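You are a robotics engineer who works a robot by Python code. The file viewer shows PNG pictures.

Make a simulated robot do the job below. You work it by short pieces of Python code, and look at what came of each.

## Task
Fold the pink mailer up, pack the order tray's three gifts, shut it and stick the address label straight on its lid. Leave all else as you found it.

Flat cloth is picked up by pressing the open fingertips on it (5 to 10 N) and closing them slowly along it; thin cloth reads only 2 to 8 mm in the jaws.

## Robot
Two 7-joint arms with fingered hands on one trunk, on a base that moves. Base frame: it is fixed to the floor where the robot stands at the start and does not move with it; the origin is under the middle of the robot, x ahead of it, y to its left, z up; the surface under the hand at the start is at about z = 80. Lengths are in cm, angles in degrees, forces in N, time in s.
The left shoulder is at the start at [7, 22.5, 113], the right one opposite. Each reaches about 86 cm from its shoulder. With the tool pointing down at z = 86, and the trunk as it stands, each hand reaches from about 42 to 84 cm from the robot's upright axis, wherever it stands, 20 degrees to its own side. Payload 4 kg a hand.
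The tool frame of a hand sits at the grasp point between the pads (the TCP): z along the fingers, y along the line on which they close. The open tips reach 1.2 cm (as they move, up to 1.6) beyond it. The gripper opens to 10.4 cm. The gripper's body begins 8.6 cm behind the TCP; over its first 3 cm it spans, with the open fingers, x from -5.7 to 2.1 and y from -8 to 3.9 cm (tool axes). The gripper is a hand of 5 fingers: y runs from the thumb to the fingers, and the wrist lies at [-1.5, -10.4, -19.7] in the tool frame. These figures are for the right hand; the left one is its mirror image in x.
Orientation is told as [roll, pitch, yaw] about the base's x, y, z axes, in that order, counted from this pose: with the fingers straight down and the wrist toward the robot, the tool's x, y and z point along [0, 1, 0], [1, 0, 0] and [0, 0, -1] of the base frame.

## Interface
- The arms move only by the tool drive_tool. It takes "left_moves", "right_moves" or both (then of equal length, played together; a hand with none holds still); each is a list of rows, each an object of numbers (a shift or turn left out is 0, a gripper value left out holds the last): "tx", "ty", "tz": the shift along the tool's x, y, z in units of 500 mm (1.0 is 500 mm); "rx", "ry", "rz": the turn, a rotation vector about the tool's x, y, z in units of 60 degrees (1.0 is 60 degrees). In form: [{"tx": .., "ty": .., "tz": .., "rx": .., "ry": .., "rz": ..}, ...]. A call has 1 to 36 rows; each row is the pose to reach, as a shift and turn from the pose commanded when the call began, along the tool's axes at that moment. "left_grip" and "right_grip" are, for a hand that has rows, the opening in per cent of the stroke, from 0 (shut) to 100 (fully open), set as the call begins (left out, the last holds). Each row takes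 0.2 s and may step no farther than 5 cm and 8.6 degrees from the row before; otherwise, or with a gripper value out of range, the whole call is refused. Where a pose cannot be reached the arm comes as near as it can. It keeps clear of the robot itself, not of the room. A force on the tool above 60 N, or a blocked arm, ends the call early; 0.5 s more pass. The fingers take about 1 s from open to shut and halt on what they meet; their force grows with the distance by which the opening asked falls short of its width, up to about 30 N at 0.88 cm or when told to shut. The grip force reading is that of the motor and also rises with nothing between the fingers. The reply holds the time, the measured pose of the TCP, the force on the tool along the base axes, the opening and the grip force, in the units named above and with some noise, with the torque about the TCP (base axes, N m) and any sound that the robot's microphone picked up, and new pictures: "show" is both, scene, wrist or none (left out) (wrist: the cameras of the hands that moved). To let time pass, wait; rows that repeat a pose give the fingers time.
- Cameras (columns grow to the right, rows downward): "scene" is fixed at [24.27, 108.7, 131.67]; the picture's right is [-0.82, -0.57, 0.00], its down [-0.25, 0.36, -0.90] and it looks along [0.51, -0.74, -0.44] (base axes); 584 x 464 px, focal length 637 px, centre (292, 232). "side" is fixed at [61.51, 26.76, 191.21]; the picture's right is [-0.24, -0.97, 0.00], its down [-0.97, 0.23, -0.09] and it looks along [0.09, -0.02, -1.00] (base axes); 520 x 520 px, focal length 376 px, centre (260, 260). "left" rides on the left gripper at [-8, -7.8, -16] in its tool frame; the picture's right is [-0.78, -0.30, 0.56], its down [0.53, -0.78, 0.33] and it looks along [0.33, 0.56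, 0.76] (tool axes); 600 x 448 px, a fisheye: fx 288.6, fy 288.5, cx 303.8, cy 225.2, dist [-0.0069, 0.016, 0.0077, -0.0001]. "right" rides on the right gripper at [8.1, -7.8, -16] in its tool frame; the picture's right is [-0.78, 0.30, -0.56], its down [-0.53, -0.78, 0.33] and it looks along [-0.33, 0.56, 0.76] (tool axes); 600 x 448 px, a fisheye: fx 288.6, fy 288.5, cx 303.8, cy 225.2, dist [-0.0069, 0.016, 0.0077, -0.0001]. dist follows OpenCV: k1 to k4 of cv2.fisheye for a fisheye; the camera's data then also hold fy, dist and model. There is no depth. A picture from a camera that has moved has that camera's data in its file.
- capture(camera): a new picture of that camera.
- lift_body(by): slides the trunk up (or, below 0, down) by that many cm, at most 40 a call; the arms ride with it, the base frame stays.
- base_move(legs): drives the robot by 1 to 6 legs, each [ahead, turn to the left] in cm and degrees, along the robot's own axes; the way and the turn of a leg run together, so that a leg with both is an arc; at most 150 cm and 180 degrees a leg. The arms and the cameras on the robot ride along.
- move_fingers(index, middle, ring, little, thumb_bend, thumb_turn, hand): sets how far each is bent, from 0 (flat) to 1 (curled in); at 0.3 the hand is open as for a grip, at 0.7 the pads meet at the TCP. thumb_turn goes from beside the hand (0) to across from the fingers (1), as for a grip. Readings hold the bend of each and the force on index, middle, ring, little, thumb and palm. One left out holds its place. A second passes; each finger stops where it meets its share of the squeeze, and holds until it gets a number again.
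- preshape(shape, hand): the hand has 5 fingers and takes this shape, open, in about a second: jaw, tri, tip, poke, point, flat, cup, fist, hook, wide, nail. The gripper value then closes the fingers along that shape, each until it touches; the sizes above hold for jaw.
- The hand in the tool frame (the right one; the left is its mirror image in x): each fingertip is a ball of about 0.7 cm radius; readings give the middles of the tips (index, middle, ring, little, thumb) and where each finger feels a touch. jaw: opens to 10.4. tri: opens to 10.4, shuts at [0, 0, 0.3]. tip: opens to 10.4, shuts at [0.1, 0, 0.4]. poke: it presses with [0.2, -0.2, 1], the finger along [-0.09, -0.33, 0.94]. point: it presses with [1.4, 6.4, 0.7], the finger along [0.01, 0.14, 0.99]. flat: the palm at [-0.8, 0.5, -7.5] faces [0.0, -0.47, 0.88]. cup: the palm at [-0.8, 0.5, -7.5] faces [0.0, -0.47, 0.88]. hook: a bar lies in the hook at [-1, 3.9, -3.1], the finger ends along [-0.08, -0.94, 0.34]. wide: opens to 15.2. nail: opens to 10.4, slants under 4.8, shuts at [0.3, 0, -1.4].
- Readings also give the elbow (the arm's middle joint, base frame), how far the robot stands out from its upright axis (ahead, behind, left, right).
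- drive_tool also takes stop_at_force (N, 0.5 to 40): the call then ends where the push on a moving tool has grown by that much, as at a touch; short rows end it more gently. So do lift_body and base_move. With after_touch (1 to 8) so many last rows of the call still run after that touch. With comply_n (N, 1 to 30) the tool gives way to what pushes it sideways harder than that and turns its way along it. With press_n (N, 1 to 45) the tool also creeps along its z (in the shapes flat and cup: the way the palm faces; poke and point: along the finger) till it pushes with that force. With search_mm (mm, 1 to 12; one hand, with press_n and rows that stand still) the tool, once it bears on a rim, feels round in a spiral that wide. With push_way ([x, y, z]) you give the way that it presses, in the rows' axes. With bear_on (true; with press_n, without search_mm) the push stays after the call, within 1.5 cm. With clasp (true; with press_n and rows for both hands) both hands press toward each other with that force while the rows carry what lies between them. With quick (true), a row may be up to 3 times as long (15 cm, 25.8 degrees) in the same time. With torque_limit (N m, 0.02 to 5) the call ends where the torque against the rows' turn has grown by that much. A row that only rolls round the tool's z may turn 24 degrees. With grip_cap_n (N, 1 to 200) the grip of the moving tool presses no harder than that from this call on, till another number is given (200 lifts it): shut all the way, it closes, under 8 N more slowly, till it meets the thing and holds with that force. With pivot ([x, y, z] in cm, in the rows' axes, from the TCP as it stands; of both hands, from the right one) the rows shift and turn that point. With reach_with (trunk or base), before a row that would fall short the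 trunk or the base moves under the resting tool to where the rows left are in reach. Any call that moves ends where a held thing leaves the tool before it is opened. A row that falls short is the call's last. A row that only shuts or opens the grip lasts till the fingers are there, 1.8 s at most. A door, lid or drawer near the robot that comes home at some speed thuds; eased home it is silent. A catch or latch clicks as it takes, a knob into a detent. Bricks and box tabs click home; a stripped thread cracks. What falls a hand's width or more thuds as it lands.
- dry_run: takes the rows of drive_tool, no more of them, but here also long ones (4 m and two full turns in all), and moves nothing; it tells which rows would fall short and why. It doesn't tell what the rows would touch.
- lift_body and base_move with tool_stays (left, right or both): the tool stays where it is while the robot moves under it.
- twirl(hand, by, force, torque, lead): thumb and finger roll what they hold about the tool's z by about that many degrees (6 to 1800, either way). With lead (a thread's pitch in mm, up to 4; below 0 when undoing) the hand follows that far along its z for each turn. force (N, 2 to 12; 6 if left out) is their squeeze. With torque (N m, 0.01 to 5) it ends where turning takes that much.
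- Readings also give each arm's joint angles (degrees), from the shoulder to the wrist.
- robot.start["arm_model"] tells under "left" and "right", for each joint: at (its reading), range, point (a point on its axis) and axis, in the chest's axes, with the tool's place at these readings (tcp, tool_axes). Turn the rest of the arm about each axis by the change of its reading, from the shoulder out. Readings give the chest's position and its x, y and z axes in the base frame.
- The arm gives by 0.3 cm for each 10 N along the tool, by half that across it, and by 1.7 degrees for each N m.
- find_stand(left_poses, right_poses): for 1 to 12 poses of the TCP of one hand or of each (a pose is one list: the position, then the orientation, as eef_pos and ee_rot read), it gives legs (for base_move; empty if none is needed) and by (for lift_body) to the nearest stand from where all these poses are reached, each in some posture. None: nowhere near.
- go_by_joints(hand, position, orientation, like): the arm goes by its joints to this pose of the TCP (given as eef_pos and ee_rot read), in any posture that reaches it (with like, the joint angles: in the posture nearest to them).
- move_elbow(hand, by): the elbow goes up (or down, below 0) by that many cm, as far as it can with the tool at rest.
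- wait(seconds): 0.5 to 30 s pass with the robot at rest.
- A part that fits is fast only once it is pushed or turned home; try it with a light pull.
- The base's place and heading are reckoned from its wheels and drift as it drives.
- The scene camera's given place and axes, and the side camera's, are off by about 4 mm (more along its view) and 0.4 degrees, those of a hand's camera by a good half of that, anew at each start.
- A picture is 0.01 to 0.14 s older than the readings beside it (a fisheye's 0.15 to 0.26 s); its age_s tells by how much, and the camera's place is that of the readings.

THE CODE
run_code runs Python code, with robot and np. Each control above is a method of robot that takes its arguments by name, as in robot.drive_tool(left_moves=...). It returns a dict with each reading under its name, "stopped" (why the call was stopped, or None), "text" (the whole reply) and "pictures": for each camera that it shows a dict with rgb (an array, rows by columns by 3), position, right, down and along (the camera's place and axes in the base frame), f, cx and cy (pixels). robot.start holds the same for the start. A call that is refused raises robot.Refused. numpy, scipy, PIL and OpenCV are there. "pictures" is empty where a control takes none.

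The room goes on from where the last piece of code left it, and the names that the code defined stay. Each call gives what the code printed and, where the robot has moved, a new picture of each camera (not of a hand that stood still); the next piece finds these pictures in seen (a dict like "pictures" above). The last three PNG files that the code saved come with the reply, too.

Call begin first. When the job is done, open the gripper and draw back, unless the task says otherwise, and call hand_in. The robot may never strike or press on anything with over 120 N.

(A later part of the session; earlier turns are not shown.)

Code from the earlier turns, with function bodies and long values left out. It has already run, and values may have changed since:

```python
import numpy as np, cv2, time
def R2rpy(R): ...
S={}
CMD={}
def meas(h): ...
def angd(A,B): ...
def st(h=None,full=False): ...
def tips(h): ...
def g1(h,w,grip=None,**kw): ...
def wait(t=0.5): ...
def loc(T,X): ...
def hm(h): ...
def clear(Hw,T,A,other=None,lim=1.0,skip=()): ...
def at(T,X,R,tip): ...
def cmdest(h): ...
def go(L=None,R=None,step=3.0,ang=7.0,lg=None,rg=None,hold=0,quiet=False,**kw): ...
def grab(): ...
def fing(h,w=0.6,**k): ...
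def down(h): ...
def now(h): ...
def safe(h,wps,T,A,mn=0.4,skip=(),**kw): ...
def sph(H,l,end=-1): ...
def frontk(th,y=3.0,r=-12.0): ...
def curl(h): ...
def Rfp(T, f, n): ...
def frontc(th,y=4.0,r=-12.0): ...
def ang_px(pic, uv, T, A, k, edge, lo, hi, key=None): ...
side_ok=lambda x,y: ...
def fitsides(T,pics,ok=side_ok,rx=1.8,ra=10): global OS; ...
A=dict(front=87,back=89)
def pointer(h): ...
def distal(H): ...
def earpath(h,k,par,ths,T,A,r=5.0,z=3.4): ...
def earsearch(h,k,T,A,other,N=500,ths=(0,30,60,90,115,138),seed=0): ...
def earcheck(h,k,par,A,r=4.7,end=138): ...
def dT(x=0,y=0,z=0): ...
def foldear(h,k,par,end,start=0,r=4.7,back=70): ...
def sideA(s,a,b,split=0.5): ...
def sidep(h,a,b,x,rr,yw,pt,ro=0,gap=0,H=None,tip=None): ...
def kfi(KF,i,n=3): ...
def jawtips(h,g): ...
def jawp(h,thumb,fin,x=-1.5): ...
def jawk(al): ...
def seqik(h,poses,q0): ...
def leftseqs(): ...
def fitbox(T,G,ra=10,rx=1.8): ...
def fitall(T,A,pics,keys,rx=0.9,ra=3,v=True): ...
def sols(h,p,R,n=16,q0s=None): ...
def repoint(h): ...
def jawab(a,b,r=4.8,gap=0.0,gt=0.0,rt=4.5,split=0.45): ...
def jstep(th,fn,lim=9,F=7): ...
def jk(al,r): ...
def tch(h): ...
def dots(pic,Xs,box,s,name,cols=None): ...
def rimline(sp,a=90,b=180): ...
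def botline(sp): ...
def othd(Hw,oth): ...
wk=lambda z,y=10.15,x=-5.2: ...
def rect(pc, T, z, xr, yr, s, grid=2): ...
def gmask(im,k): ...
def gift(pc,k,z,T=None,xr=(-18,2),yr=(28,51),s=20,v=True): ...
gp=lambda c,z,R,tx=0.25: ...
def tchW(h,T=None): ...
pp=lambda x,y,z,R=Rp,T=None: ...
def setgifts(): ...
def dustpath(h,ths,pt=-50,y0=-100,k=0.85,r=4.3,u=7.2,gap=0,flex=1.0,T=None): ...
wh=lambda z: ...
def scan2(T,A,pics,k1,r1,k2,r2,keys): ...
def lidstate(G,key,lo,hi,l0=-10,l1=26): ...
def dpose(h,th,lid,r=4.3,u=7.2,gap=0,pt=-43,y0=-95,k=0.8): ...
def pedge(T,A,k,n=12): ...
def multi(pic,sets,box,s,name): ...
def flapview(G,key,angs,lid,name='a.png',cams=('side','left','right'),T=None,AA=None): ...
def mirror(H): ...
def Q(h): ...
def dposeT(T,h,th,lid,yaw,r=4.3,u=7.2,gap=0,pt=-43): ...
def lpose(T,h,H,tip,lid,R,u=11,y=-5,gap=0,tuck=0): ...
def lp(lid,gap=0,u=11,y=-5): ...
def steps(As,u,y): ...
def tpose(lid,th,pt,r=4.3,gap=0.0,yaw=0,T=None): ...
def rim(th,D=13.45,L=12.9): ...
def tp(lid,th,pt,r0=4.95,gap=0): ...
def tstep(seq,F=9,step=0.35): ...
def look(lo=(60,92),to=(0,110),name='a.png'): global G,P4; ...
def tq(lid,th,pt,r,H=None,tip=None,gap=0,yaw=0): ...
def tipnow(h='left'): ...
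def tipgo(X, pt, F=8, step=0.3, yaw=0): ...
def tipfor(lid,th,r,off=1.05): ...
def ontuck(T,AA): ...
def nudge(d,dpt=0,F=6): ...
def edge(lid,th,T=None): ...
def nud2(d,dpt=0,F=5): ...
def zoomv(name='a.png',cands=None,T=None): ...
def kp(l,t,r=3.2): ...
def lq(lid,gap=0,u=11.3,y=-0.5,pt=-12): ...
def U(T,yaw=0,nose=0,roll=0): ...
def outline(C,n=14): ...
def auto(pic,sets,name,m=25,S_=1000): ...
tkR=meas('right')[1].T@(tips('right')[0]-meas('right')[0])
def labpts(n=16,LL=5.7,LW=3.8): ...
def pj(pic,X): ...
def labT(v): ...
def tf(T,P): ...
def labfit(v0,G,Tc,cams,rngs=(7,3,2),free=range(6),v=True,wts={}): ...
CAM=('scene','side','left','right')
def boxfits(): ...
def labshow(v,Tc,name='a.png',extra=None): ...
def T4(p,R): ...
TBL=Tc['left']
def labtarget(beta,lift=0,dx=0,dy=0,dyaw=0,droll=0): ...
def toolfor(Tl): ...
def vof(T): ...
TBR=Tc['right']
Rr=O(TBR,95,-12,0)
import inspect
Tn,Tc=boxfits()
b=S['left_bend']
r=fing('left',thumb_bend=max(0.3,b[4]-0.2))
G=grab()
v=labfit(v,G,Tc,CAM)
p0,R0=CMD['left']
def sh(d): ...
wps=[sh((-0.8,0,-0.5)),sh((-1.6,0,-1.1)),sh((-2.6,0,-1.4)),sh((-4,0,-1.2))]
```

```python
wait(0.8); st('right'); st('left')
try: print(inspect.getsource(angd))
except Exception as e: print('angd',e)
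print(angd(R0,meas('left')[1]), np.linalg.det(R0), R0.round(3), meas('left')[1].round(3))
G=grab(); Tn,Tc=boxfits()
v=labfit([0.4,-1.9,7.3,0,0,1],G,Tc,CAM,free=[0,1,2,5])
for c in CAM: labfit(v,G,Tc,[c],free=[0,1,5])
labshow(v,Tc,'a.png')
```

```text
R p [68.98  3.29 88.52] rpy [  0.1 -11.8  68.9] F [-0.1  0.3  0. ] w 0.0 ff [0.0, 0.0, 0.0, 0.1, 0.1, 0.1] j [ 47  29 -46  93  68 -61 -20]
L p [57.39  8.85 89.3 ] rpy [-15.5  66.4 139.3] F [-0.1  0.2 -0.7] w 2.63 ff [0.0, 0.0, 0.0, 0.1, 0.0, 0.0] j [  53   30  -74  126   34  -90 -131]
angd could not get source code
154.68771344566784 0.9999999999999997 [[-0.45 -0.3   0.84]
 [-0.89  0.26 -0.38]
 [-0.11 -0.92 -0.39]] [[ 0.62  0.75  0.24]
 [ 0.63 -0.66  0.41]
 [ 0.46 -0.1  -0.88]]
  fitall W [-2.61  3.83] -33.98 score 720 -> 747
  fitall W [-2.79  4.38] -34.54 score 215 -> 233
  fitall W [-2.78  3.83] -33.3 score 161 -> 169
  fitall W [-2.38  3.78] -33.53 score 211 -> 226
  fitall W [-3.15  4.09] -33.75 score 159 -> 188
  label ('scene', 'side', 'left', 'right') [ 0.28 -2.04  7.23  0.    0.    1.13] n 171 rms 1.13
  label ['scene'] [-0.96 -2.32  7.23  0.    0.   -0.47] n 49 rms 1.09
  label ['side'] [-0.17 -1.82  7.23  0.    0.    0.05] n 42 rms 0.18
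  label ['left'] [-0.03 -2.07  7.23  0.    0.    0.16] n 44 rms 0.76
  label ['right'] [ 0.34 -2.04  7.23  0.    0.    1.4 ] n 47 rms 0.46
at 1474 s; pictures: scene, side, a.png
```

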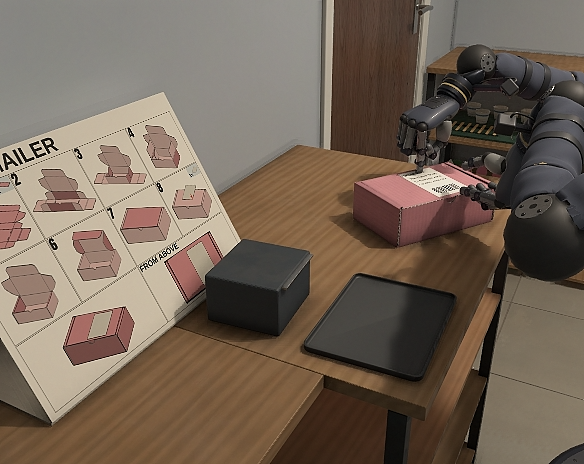

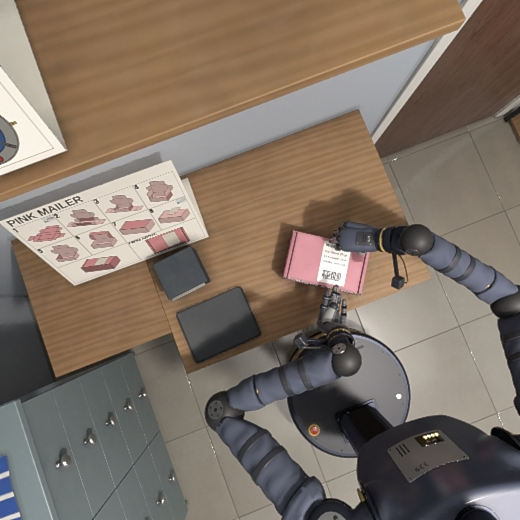

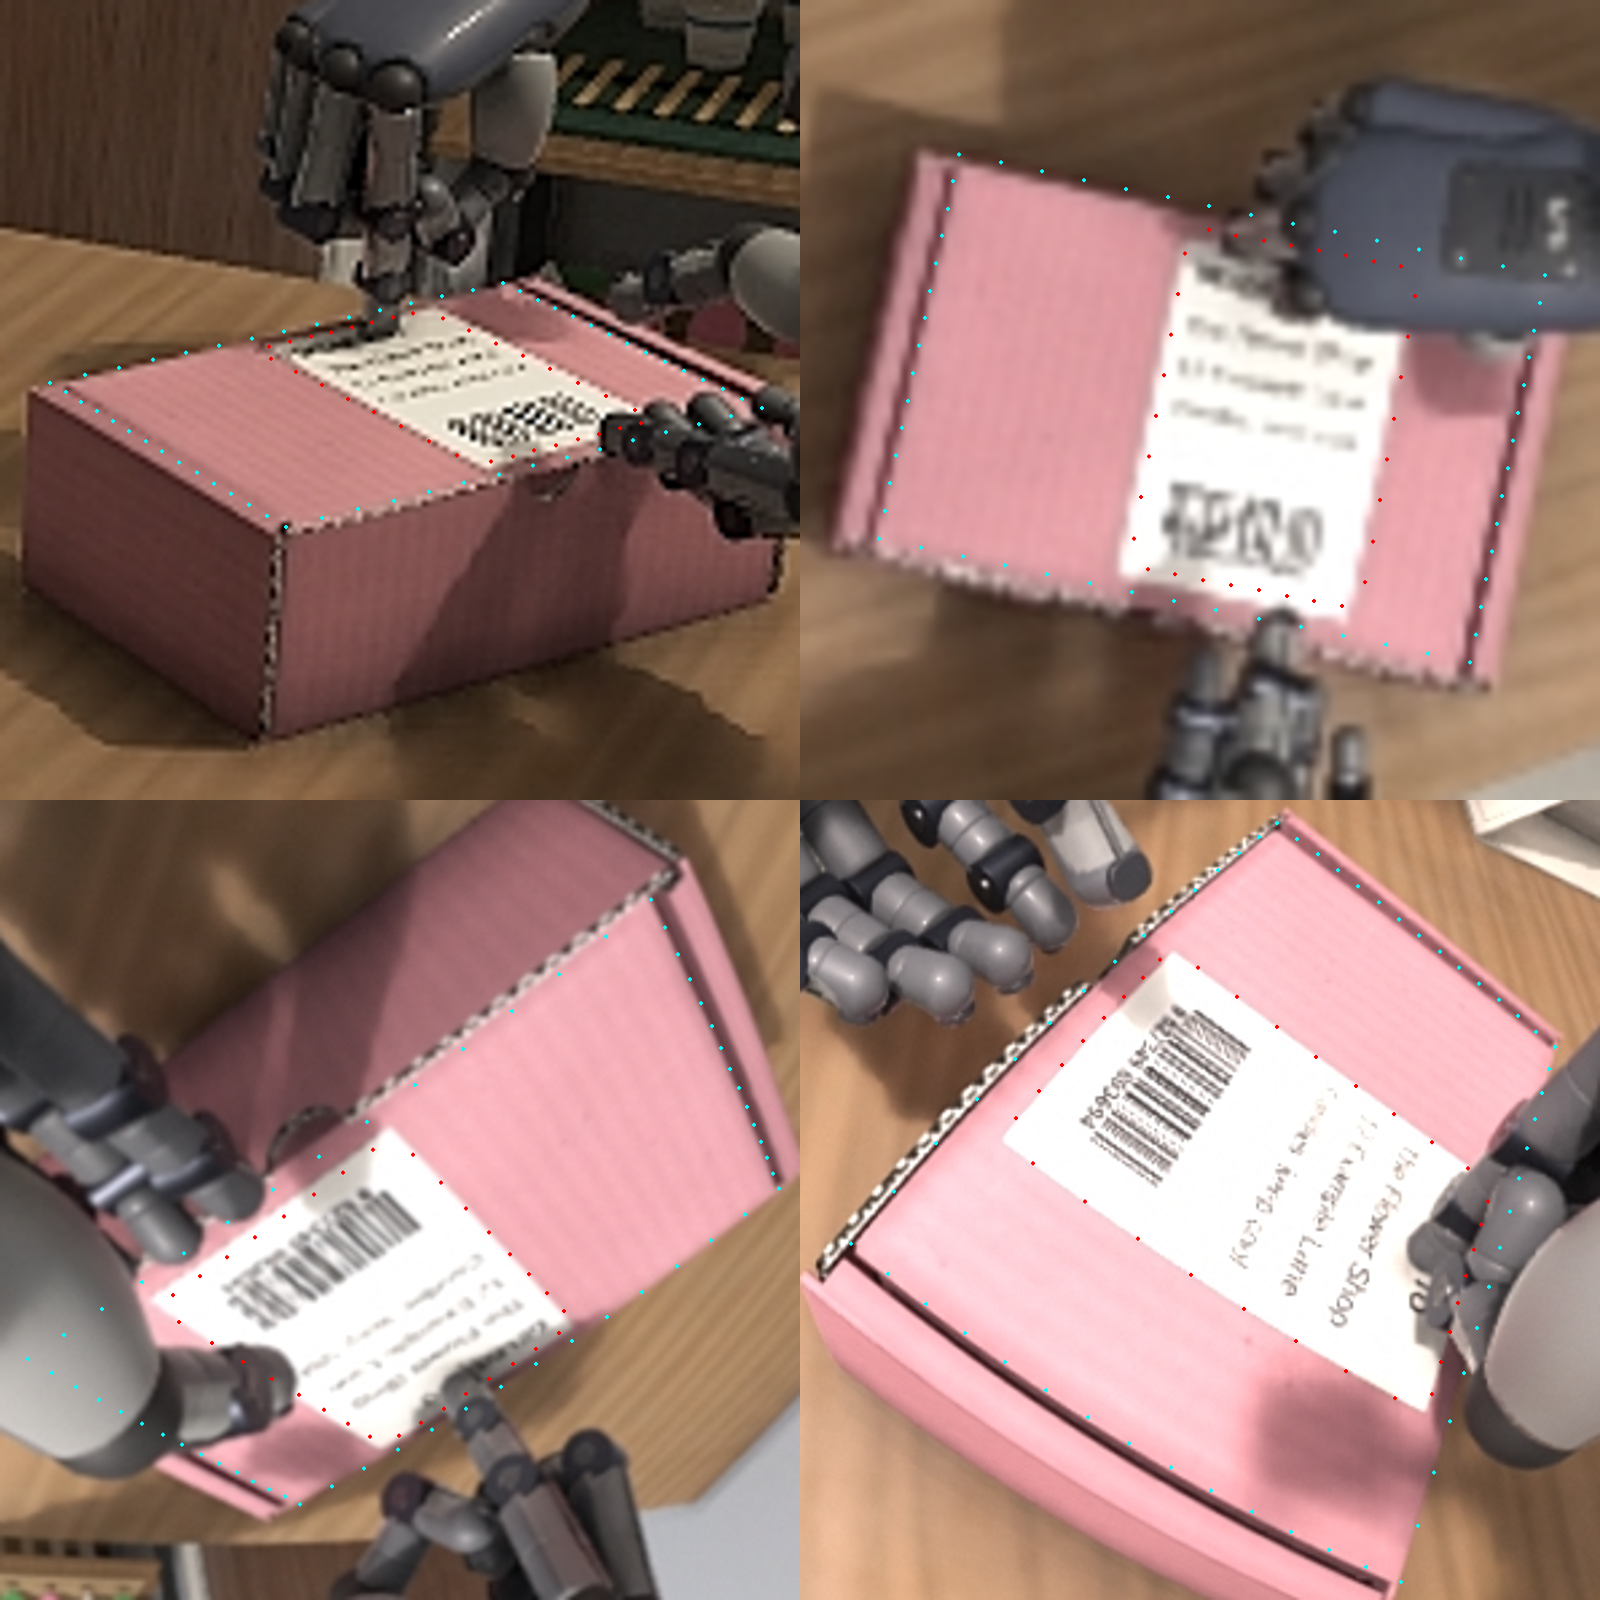

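```python
import dis,types
def gl(code):
    s={i.argval for i in dis.get_instructions(code) if i.opname=='LOAD_GLOBAL'}
    for k in code.co_consts:
        if isinstance(k,types.CodeType): s|=gl(k)
    return s
mine={'R0','p0','sh','wps','b','v','v0','f','c','r','Tn','Tc','G','e','inspect'}
for nm,fn in list(globals().items()):
    if isinstance(fn,types.FunctionType) and fn.__globals__ is globals():
        u_=gl(fn.__code__)&mine
        if u_: print(nm,u_)
Rl_=R0.copy()
R0=np.array([[0,1,0],[1,0,0],[0,0,-1.]])
print(angd(Rl_,meas('left')[1]), R2rpy(meas('left')[1]), S['left_ee_rot'])
CMD['left']=(p0+TBL[:3,:3]@np.array((-4,0,-1.2)),Rl_)
print(CMD['left'][0],meas('left')[0], CMD['right'][0], meas('right')[0], angd(CMD['right'][1],meas('right')[1]))
```

```text
rpy2R {'R0'}
R2rpy {'R0'}
look {'G'}
f2 {'f'}
zoomv {'G', 'Tn'}
boxfits {'G'}
labshow {'G'}
sh {'R0', 'p0'}
0.3489025218526172 [-15.5  66.4 139.3] [-15.5, 66.4, 139.3]
[57.3   8.95 89.28] [57.39  8.85 89.3 ] [68.98  3.29 88.96] [68.98  3.29 88.52] 0.5656848505558938
at 1474 s; pictures: none, as the robot has not moved
```

```python
pl,Rl_=CMD['left']
r=safe('left',[(pl+TBL[:3,:3]@np.array((-4,0,1.0)),Rl_)],TBL,A,0.2,step=1.5)
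wait(0.5); st('right'); print(loc(TBR,tips('right')[0]).round(2),S['right_touch'])
CMD['right']=cmdest('right')
def tipz(): return loc(TBR,tips('right')[0]).round(2)
def presshere(F,hold=6):
    r=go(R=(None,None),hold=hold,press_n=F,push_way=down('right'),quiet=True)
    print('   press',F,'tip',tipz(),'F',S.get('right_mean force'),S['right_finger forces'][0],r['stopped'], [l for l in r['text'].split('\n') if 'sound' in l.lower() or 'heard' in l.lower()])
presshere(3); presshere(7)
```

```text
route l {}
L p [53.69 10.69 90.17] rpy [-15.5  66.4 139.2] F [-0.3 -0.3  0. ] w 2.63 ff [0.1, 0.0, 0.0, 0.0, 0.1, 0.1] j [  52   34  -74  135   34  -93 -128]
R p [68.95  3.3  88.49] rpy [  0.1 -11.9  68.9] F [0.1 0.2 3. ] w 0.0 ff [2.6, 0.0, 0.0, 0.0, 0.1, 0.0] j [ 46  29 -46  93  68 -61 -20]
[ 4.81 -1.82  8.24] [[0.55, 0.49, 1.11], None, None, None, None]
   press 3 tip [ 4.69 -1.97  8.26] F [0.03, 0.26, 2.89] 2.6 None []
   press 7 tip [ 4.58 -2.32  8.22] F [1.08, 0.97, 5.8] 5.1 None []
at 1479 s; pictures: scene, left, side
```

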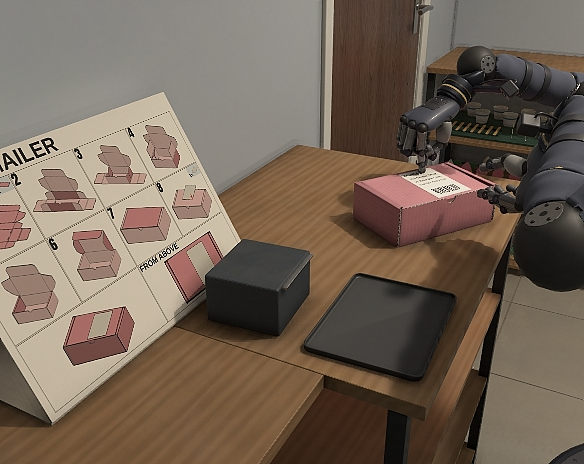

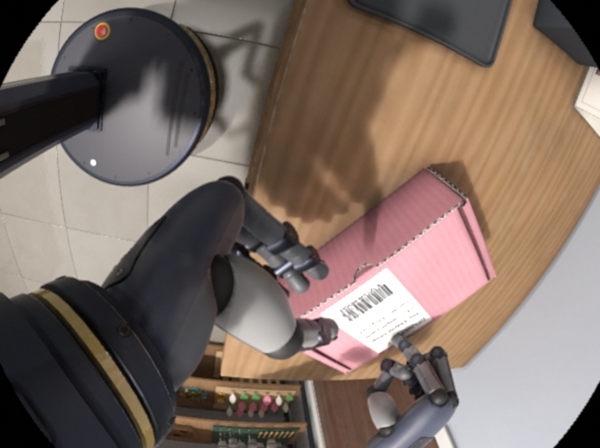

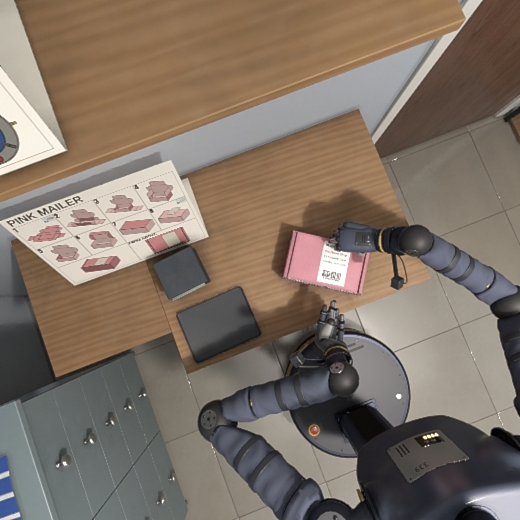

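```python
def pressat(x,y,Fs=(3,6),hold=6):
    p,R=CMD['right']
    g1('right',(p+[0,0,max(0.0,9.4-loc(TBR,p+R@np.array(tkR))[2])],None),step=0.6,quiet=True)
    g1('right',at(TBR,(x,y,9.4),Rr,tkR),step=2,quiet=True)
    r=g1('right',at(TBR,(x,y,7.6),Rr,tkR),step=0.2,stop_at_force=2,quiet=True)
    print((x,y),'touch',tipz(),S['right_finger forces'][0],bool(r['stopped']))
    for F in Fs:
        presshere(F,hold)
        if tipz()[2]<7.2: print('sank'); break
pressat(0.2,-1.95,Fs=(3,))
G=grab(); Tn,Tc=boxfits()
v=labfit([0.1,-1.9,7.3,0,0,0.5],G,Tc,CAM,free=[0,1,2,5])
for c in CAM: labfit(v,G,Tc,[c],free=[0,1,5])
labshow(v,Tc,'a.png')
```

```text
>> stopped in row 10 (right hand): the force on the tool changed by as much as was asked
(0.2, -1.95) touch [ 0.26 -2.08  7.95] 0.7 True
   press 3 tip [ 0.26 -2.03  7.94] F [0.08, 0.22, 2.65] 3.5 None []
  fitall W [-2.73  3.75] -33.53 score 1053 -> 1103
  fitall W [-2.8   4.45] -33.41 score 282 -> 298
  fitall W [-2.88  3.85] -33.64 score 230 -> 233
  fitall W [-2.49  3.7 ] -34.09 score 241 -> 272
  fitall W [-2.86  3.78] -34.2 score 350 -> 360
  label ('scene', 'side', 'left', 'right') [-0.2  -1.95  7.21  0.    0.    1.34] n 133 rms 0.59
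  label ['scene'] [-0.32 -2.16  7.21  0.    0.   -1.01] n 35 rms 0.23
  label ['side'] [-0.09 -1.75  7.21  0.    0.    0.8 ] n 30 rms 0.16
  label ['left'] [-0.12 -1.94  7.21  0.    0.    0.6 ] n 35 rms 0.44
  label ['right'] [-0.22 -1.96  7.21  0.    0.    1.68] n 34 rms 0.5
at 1485 s; pictures: scene, right, side, a.png
```

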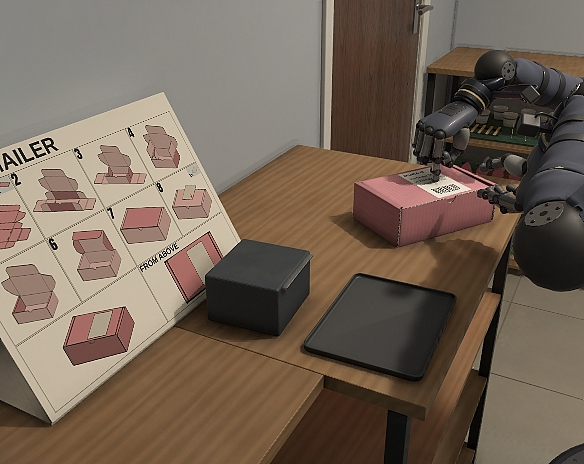

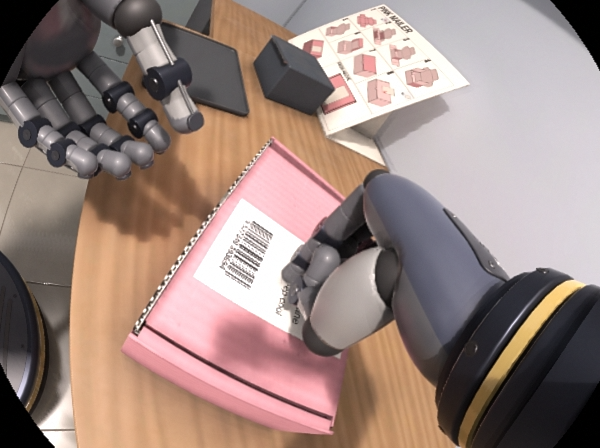

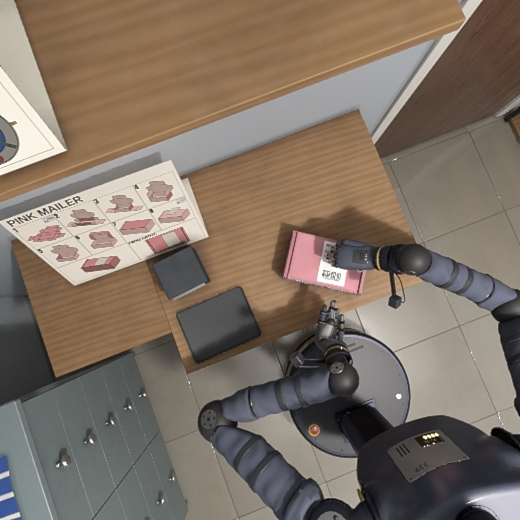

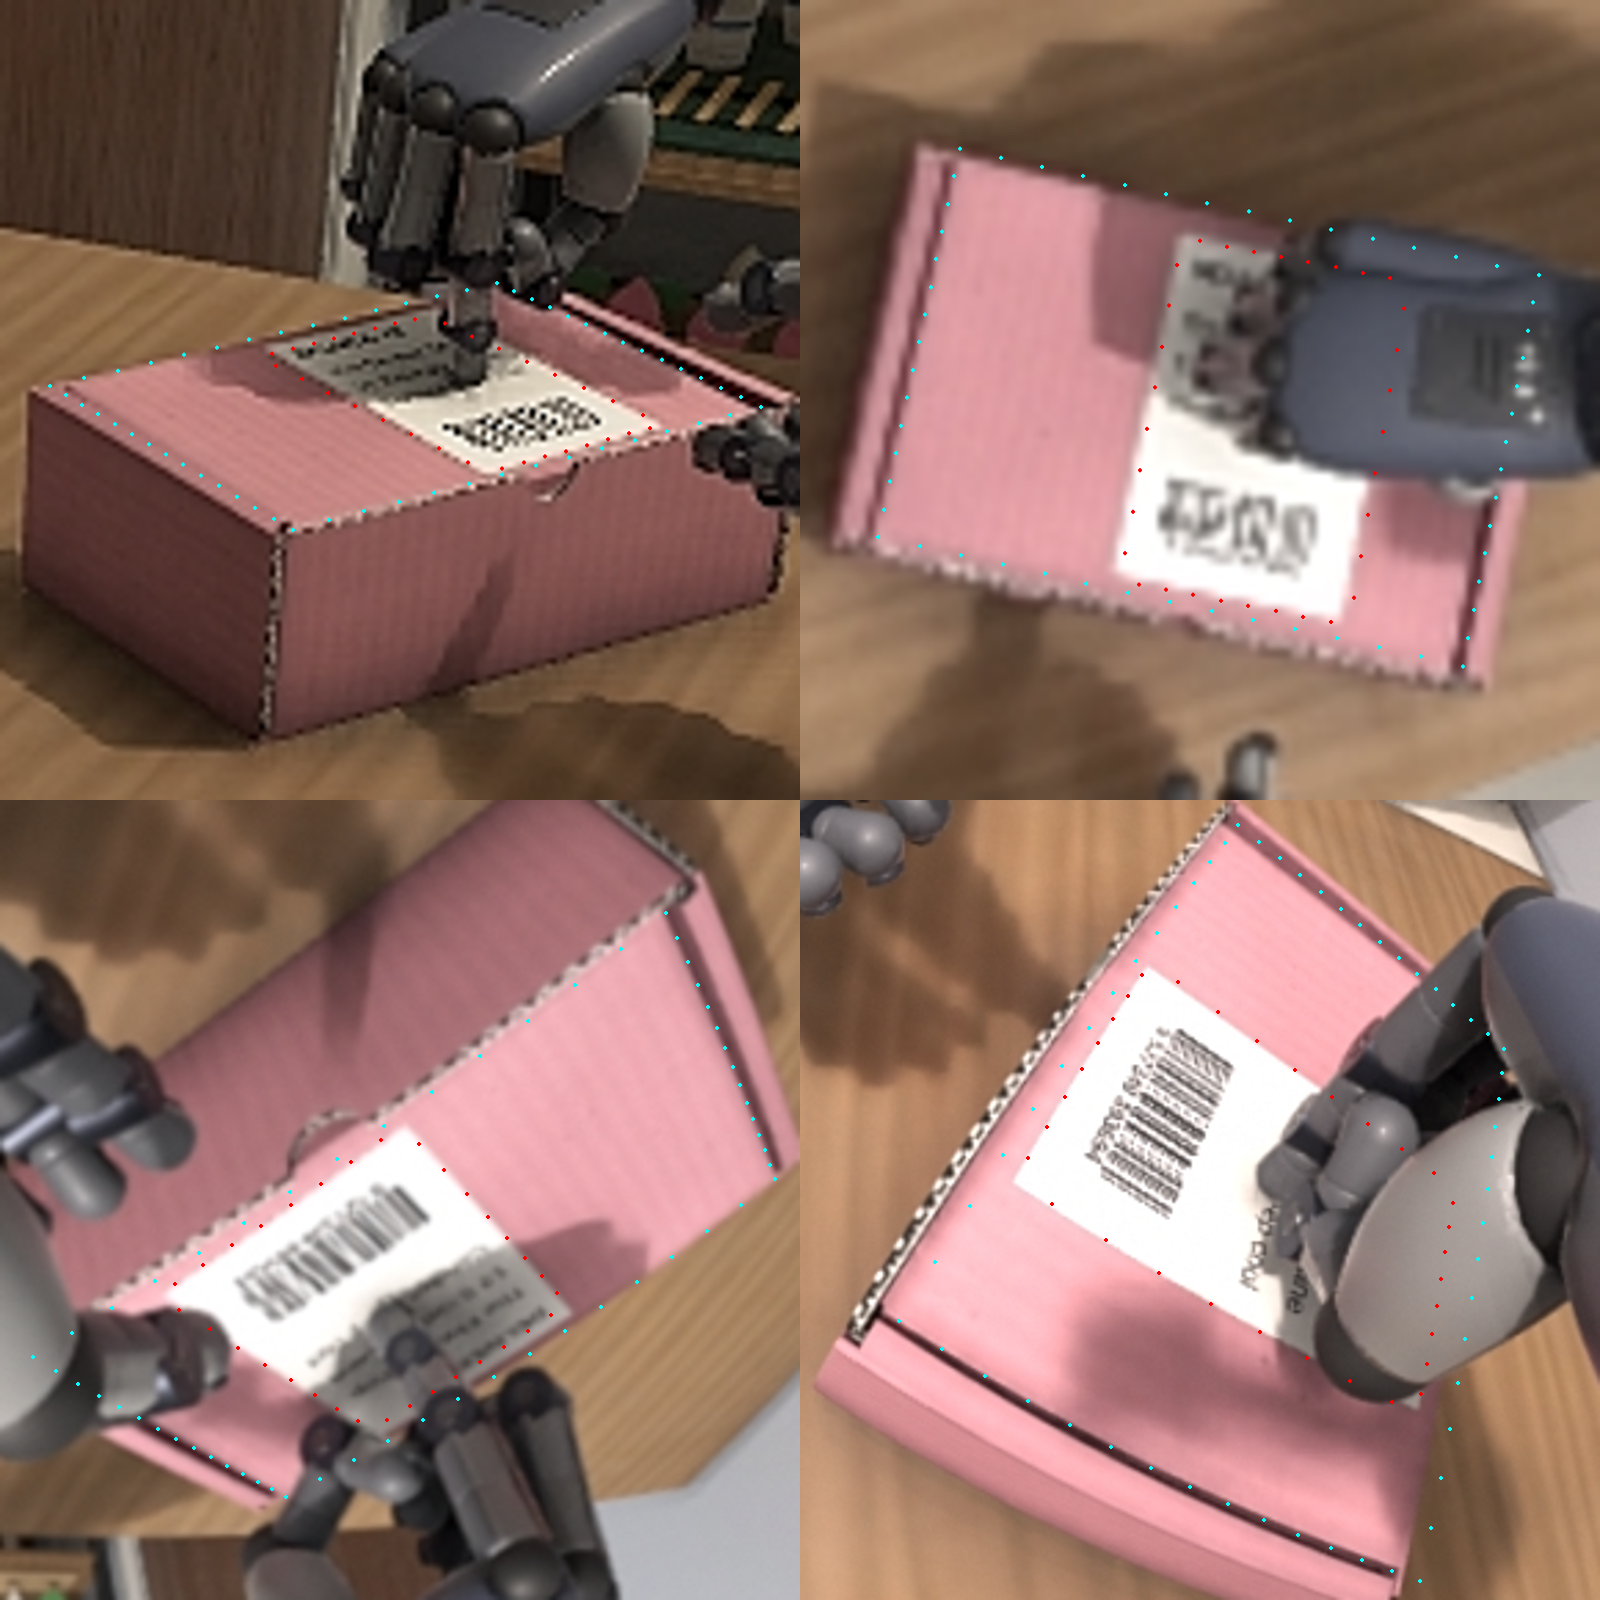

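```python
presshere(6); presshere(8)
pressat(-4.3,-1.95,Fs=(3,5.5))
G=grab(); labshow(v,Tc,'a.png')
```

```text
press 6 tip [ 0.25 -2.09  7.9 ] F [0.17, -0.14, 5.28] 6.1 None []
   press 8 tip [ 0.29 -2.02  7.87] F [-0.59, -1.22, 7.91] 8.3 None []
   >> stopped in row 9 (right hand): the force on the tool changed by as much as was asked
(-4.3, -1.95) touch [-4.24 -2.11  7.72] 0.9 True
   press 3 tip [-4.15 -2.11  7.72] F [-0.06, -0.44, 2.78] 2.5 None []
   press 5.5 tip [-4.16 -2.12  7.71] F [-0.29, -0.73, 5.13] 5.6 None []
at 1496 s; pictures: scene, right, side, a.png
```

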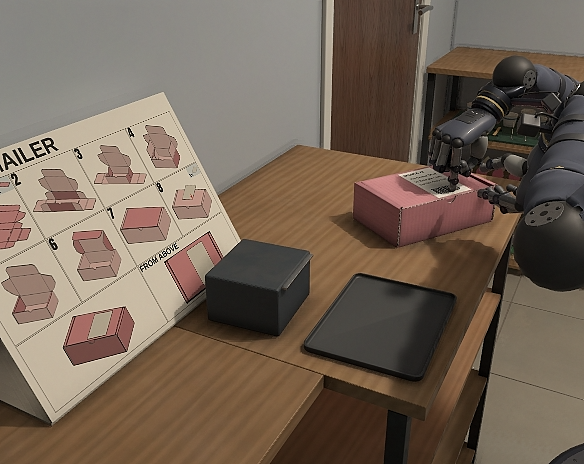

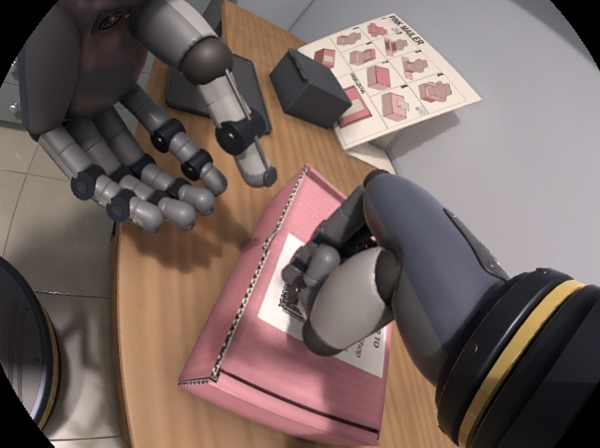

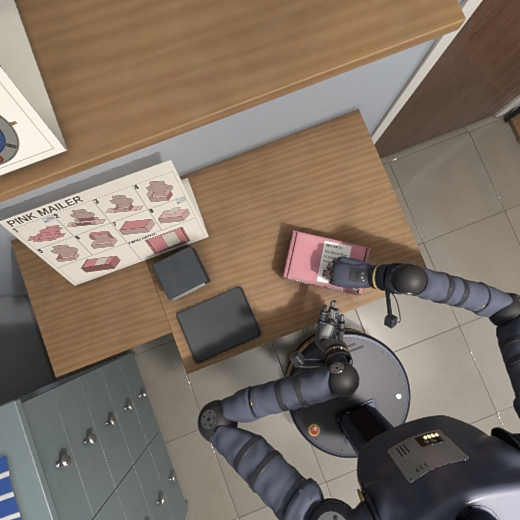

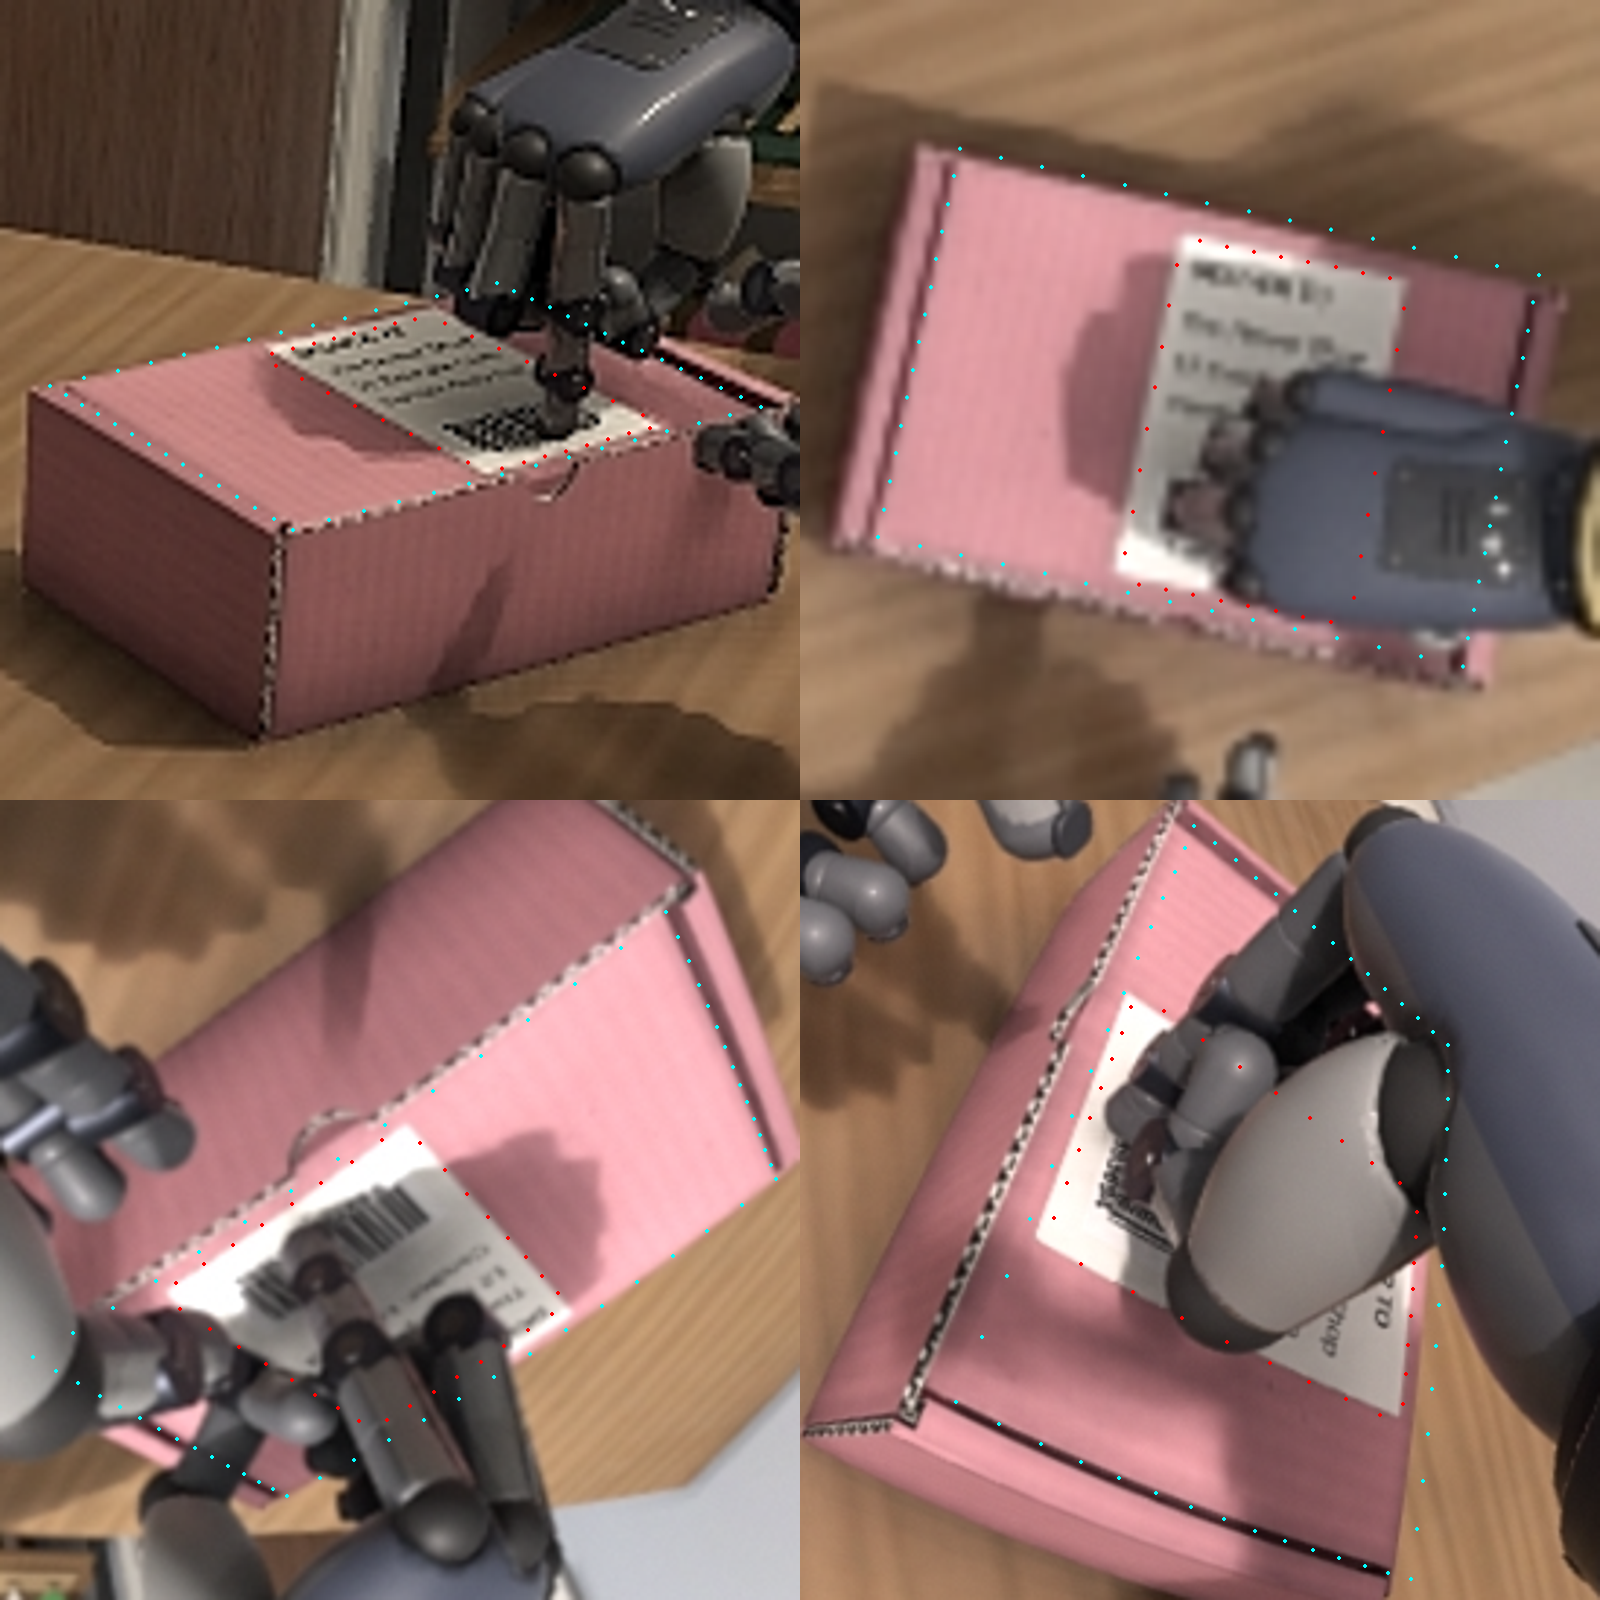

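```python
for x,y in [(-4.5,-4.6),(-0.1,-4.6),(4.3,-4.6),(4.3,0.8),(-0.1,0.8),(-4.5,0.8)]:
    pressat(x,y,Fs=(5.5,),hold=7)
p,R=CMD['right']
g1('right',(p+[0,0,2.0],None),step=0.7)
g1('right',(CMD['right'][0]+[0,0,4.0]+TBR[:3,:3]@[2,-5,0],None),step=2)
wait(1.0)
G=grab(); Tn,Tc=boxfits()
v=labfit([-0.1,-1.9,7.2,0,0,0.5],G,Tc,CAM,free=[0,1,2,4,5])
for c in CAM: labfit(v,G,Tc,[c],free=[0,1,5])
labshow(v,Tc,'a.png')
```

```text
>> stopped in row 9 (right hand): the force on the tool changed by as much as was asked
(-4.5, -4.6) touch [-4.35 -4.66  7.81] 0.0 True
   press 5.5 tip [-4.46 -4.61  7.84] F [0.02, -0.83, 5.24] 7.0 None []
   >> stopped in row 9 (right hand): the force on the tool changed by as much as was asked
(-0.1, -4.6) touch [-0.07 -4.64  7.98] 0.7 True
   press 5.5 tip [-0.06 -4.53  7.7 ] F [0.02, -0.36, 4.48] 4.3 None []
   >> stopped in row 9 (right hand): the force on the tool changed by as much as was asked
(4.3, -4.6) touch [ 4.62 -4.57  8.23] 1.2 True
   press 5.5 tip [ 4.38 -4.8   8.04] F [-0.25, -0.19, 4.28] 5.6 None []
   >> stopped in row 9 (right hand): the force on the tool changed by as much as was asked
(4.3, 0.8) touch [4.4  0.79 8.14] 0.6 True
   press 5.5 tip [4.42 0.71 8.07] F [-0.12, -0.08, 4.69] 5.8 None []
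   >> stopped in row 9 (right hand): the force on the tool changed by as much as was asked
(-0.1, 0.8) touch [-0.02  0.67  7.83] 0.1 True
   press 5.5 tip [-0.11  0.8   7.97] F [-0.68, -0.59, 4.93] 5.9 None []
   >> stopped in row 9 (right hand): the force on the tool changed by as much as was asked
(-4.5, 0.8) touch [-4.42  0.74  7.69] 0.3 True
   press 5.5 tip [-4.33  0.57  7.58] F [-0.4, -0.9, 4.9] 4.4 None []
R p [61.92  9.47 89.65] rpy [  0.2 -11.6  68.6] F [ 0.   0.  -0.3] w 0.0 ff [0.1, 0.0, 0.1, 0.0, 0.0, 0.0] j [ 45  25 -50 105  55 -64  -3]
R p [61.56  4.05 93.57] rpy [  0.2 -11.6  68.6] F [-0.8  0.3 -0.2] w 0.0 ff [0.0, 0.1, 0.0, 0.0, 0.0, 0.0] j [ 46  33 -45 112  63 -68  -4]
  fitall W [-2.68  3.82] -34.13 score 1054 -> 1106
  fitall W [-2.96  4.61] -34.46 score 292 -> 315
  fitall W [-2.91  3.87] -33.9 score 231 -> 241
  fitall W [-2.6   3.77] -34.69 score 290 -> 302
  fitall W [-3.29  4.13] -34.01 score 293 -> 376
  label ('scene', 'side', 'left', 'right') [ 0.24 -1.96  7.25  0.   -2.06  1.2 ] n 126 rms 0.64
  label ['scene'] [ 0.25 -2.22  7.25  0.   -2.06  1.95] n 32 rms 0.13
  label ['side'] [-0.04 -1.72  7.25  0.   -2.06  1.21] n 29 rms 0.62
  label ['left'] [ 0.22 -1.93  7.25  0.   -2.06  1.41] n 33 rms 0.43
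  label ['right'] [ 0.26 -1.99  7.25  0.   -2.06  1.09] n 32 rms 0.25
at 1537 s; pictures: scene, right, side, a.png
```

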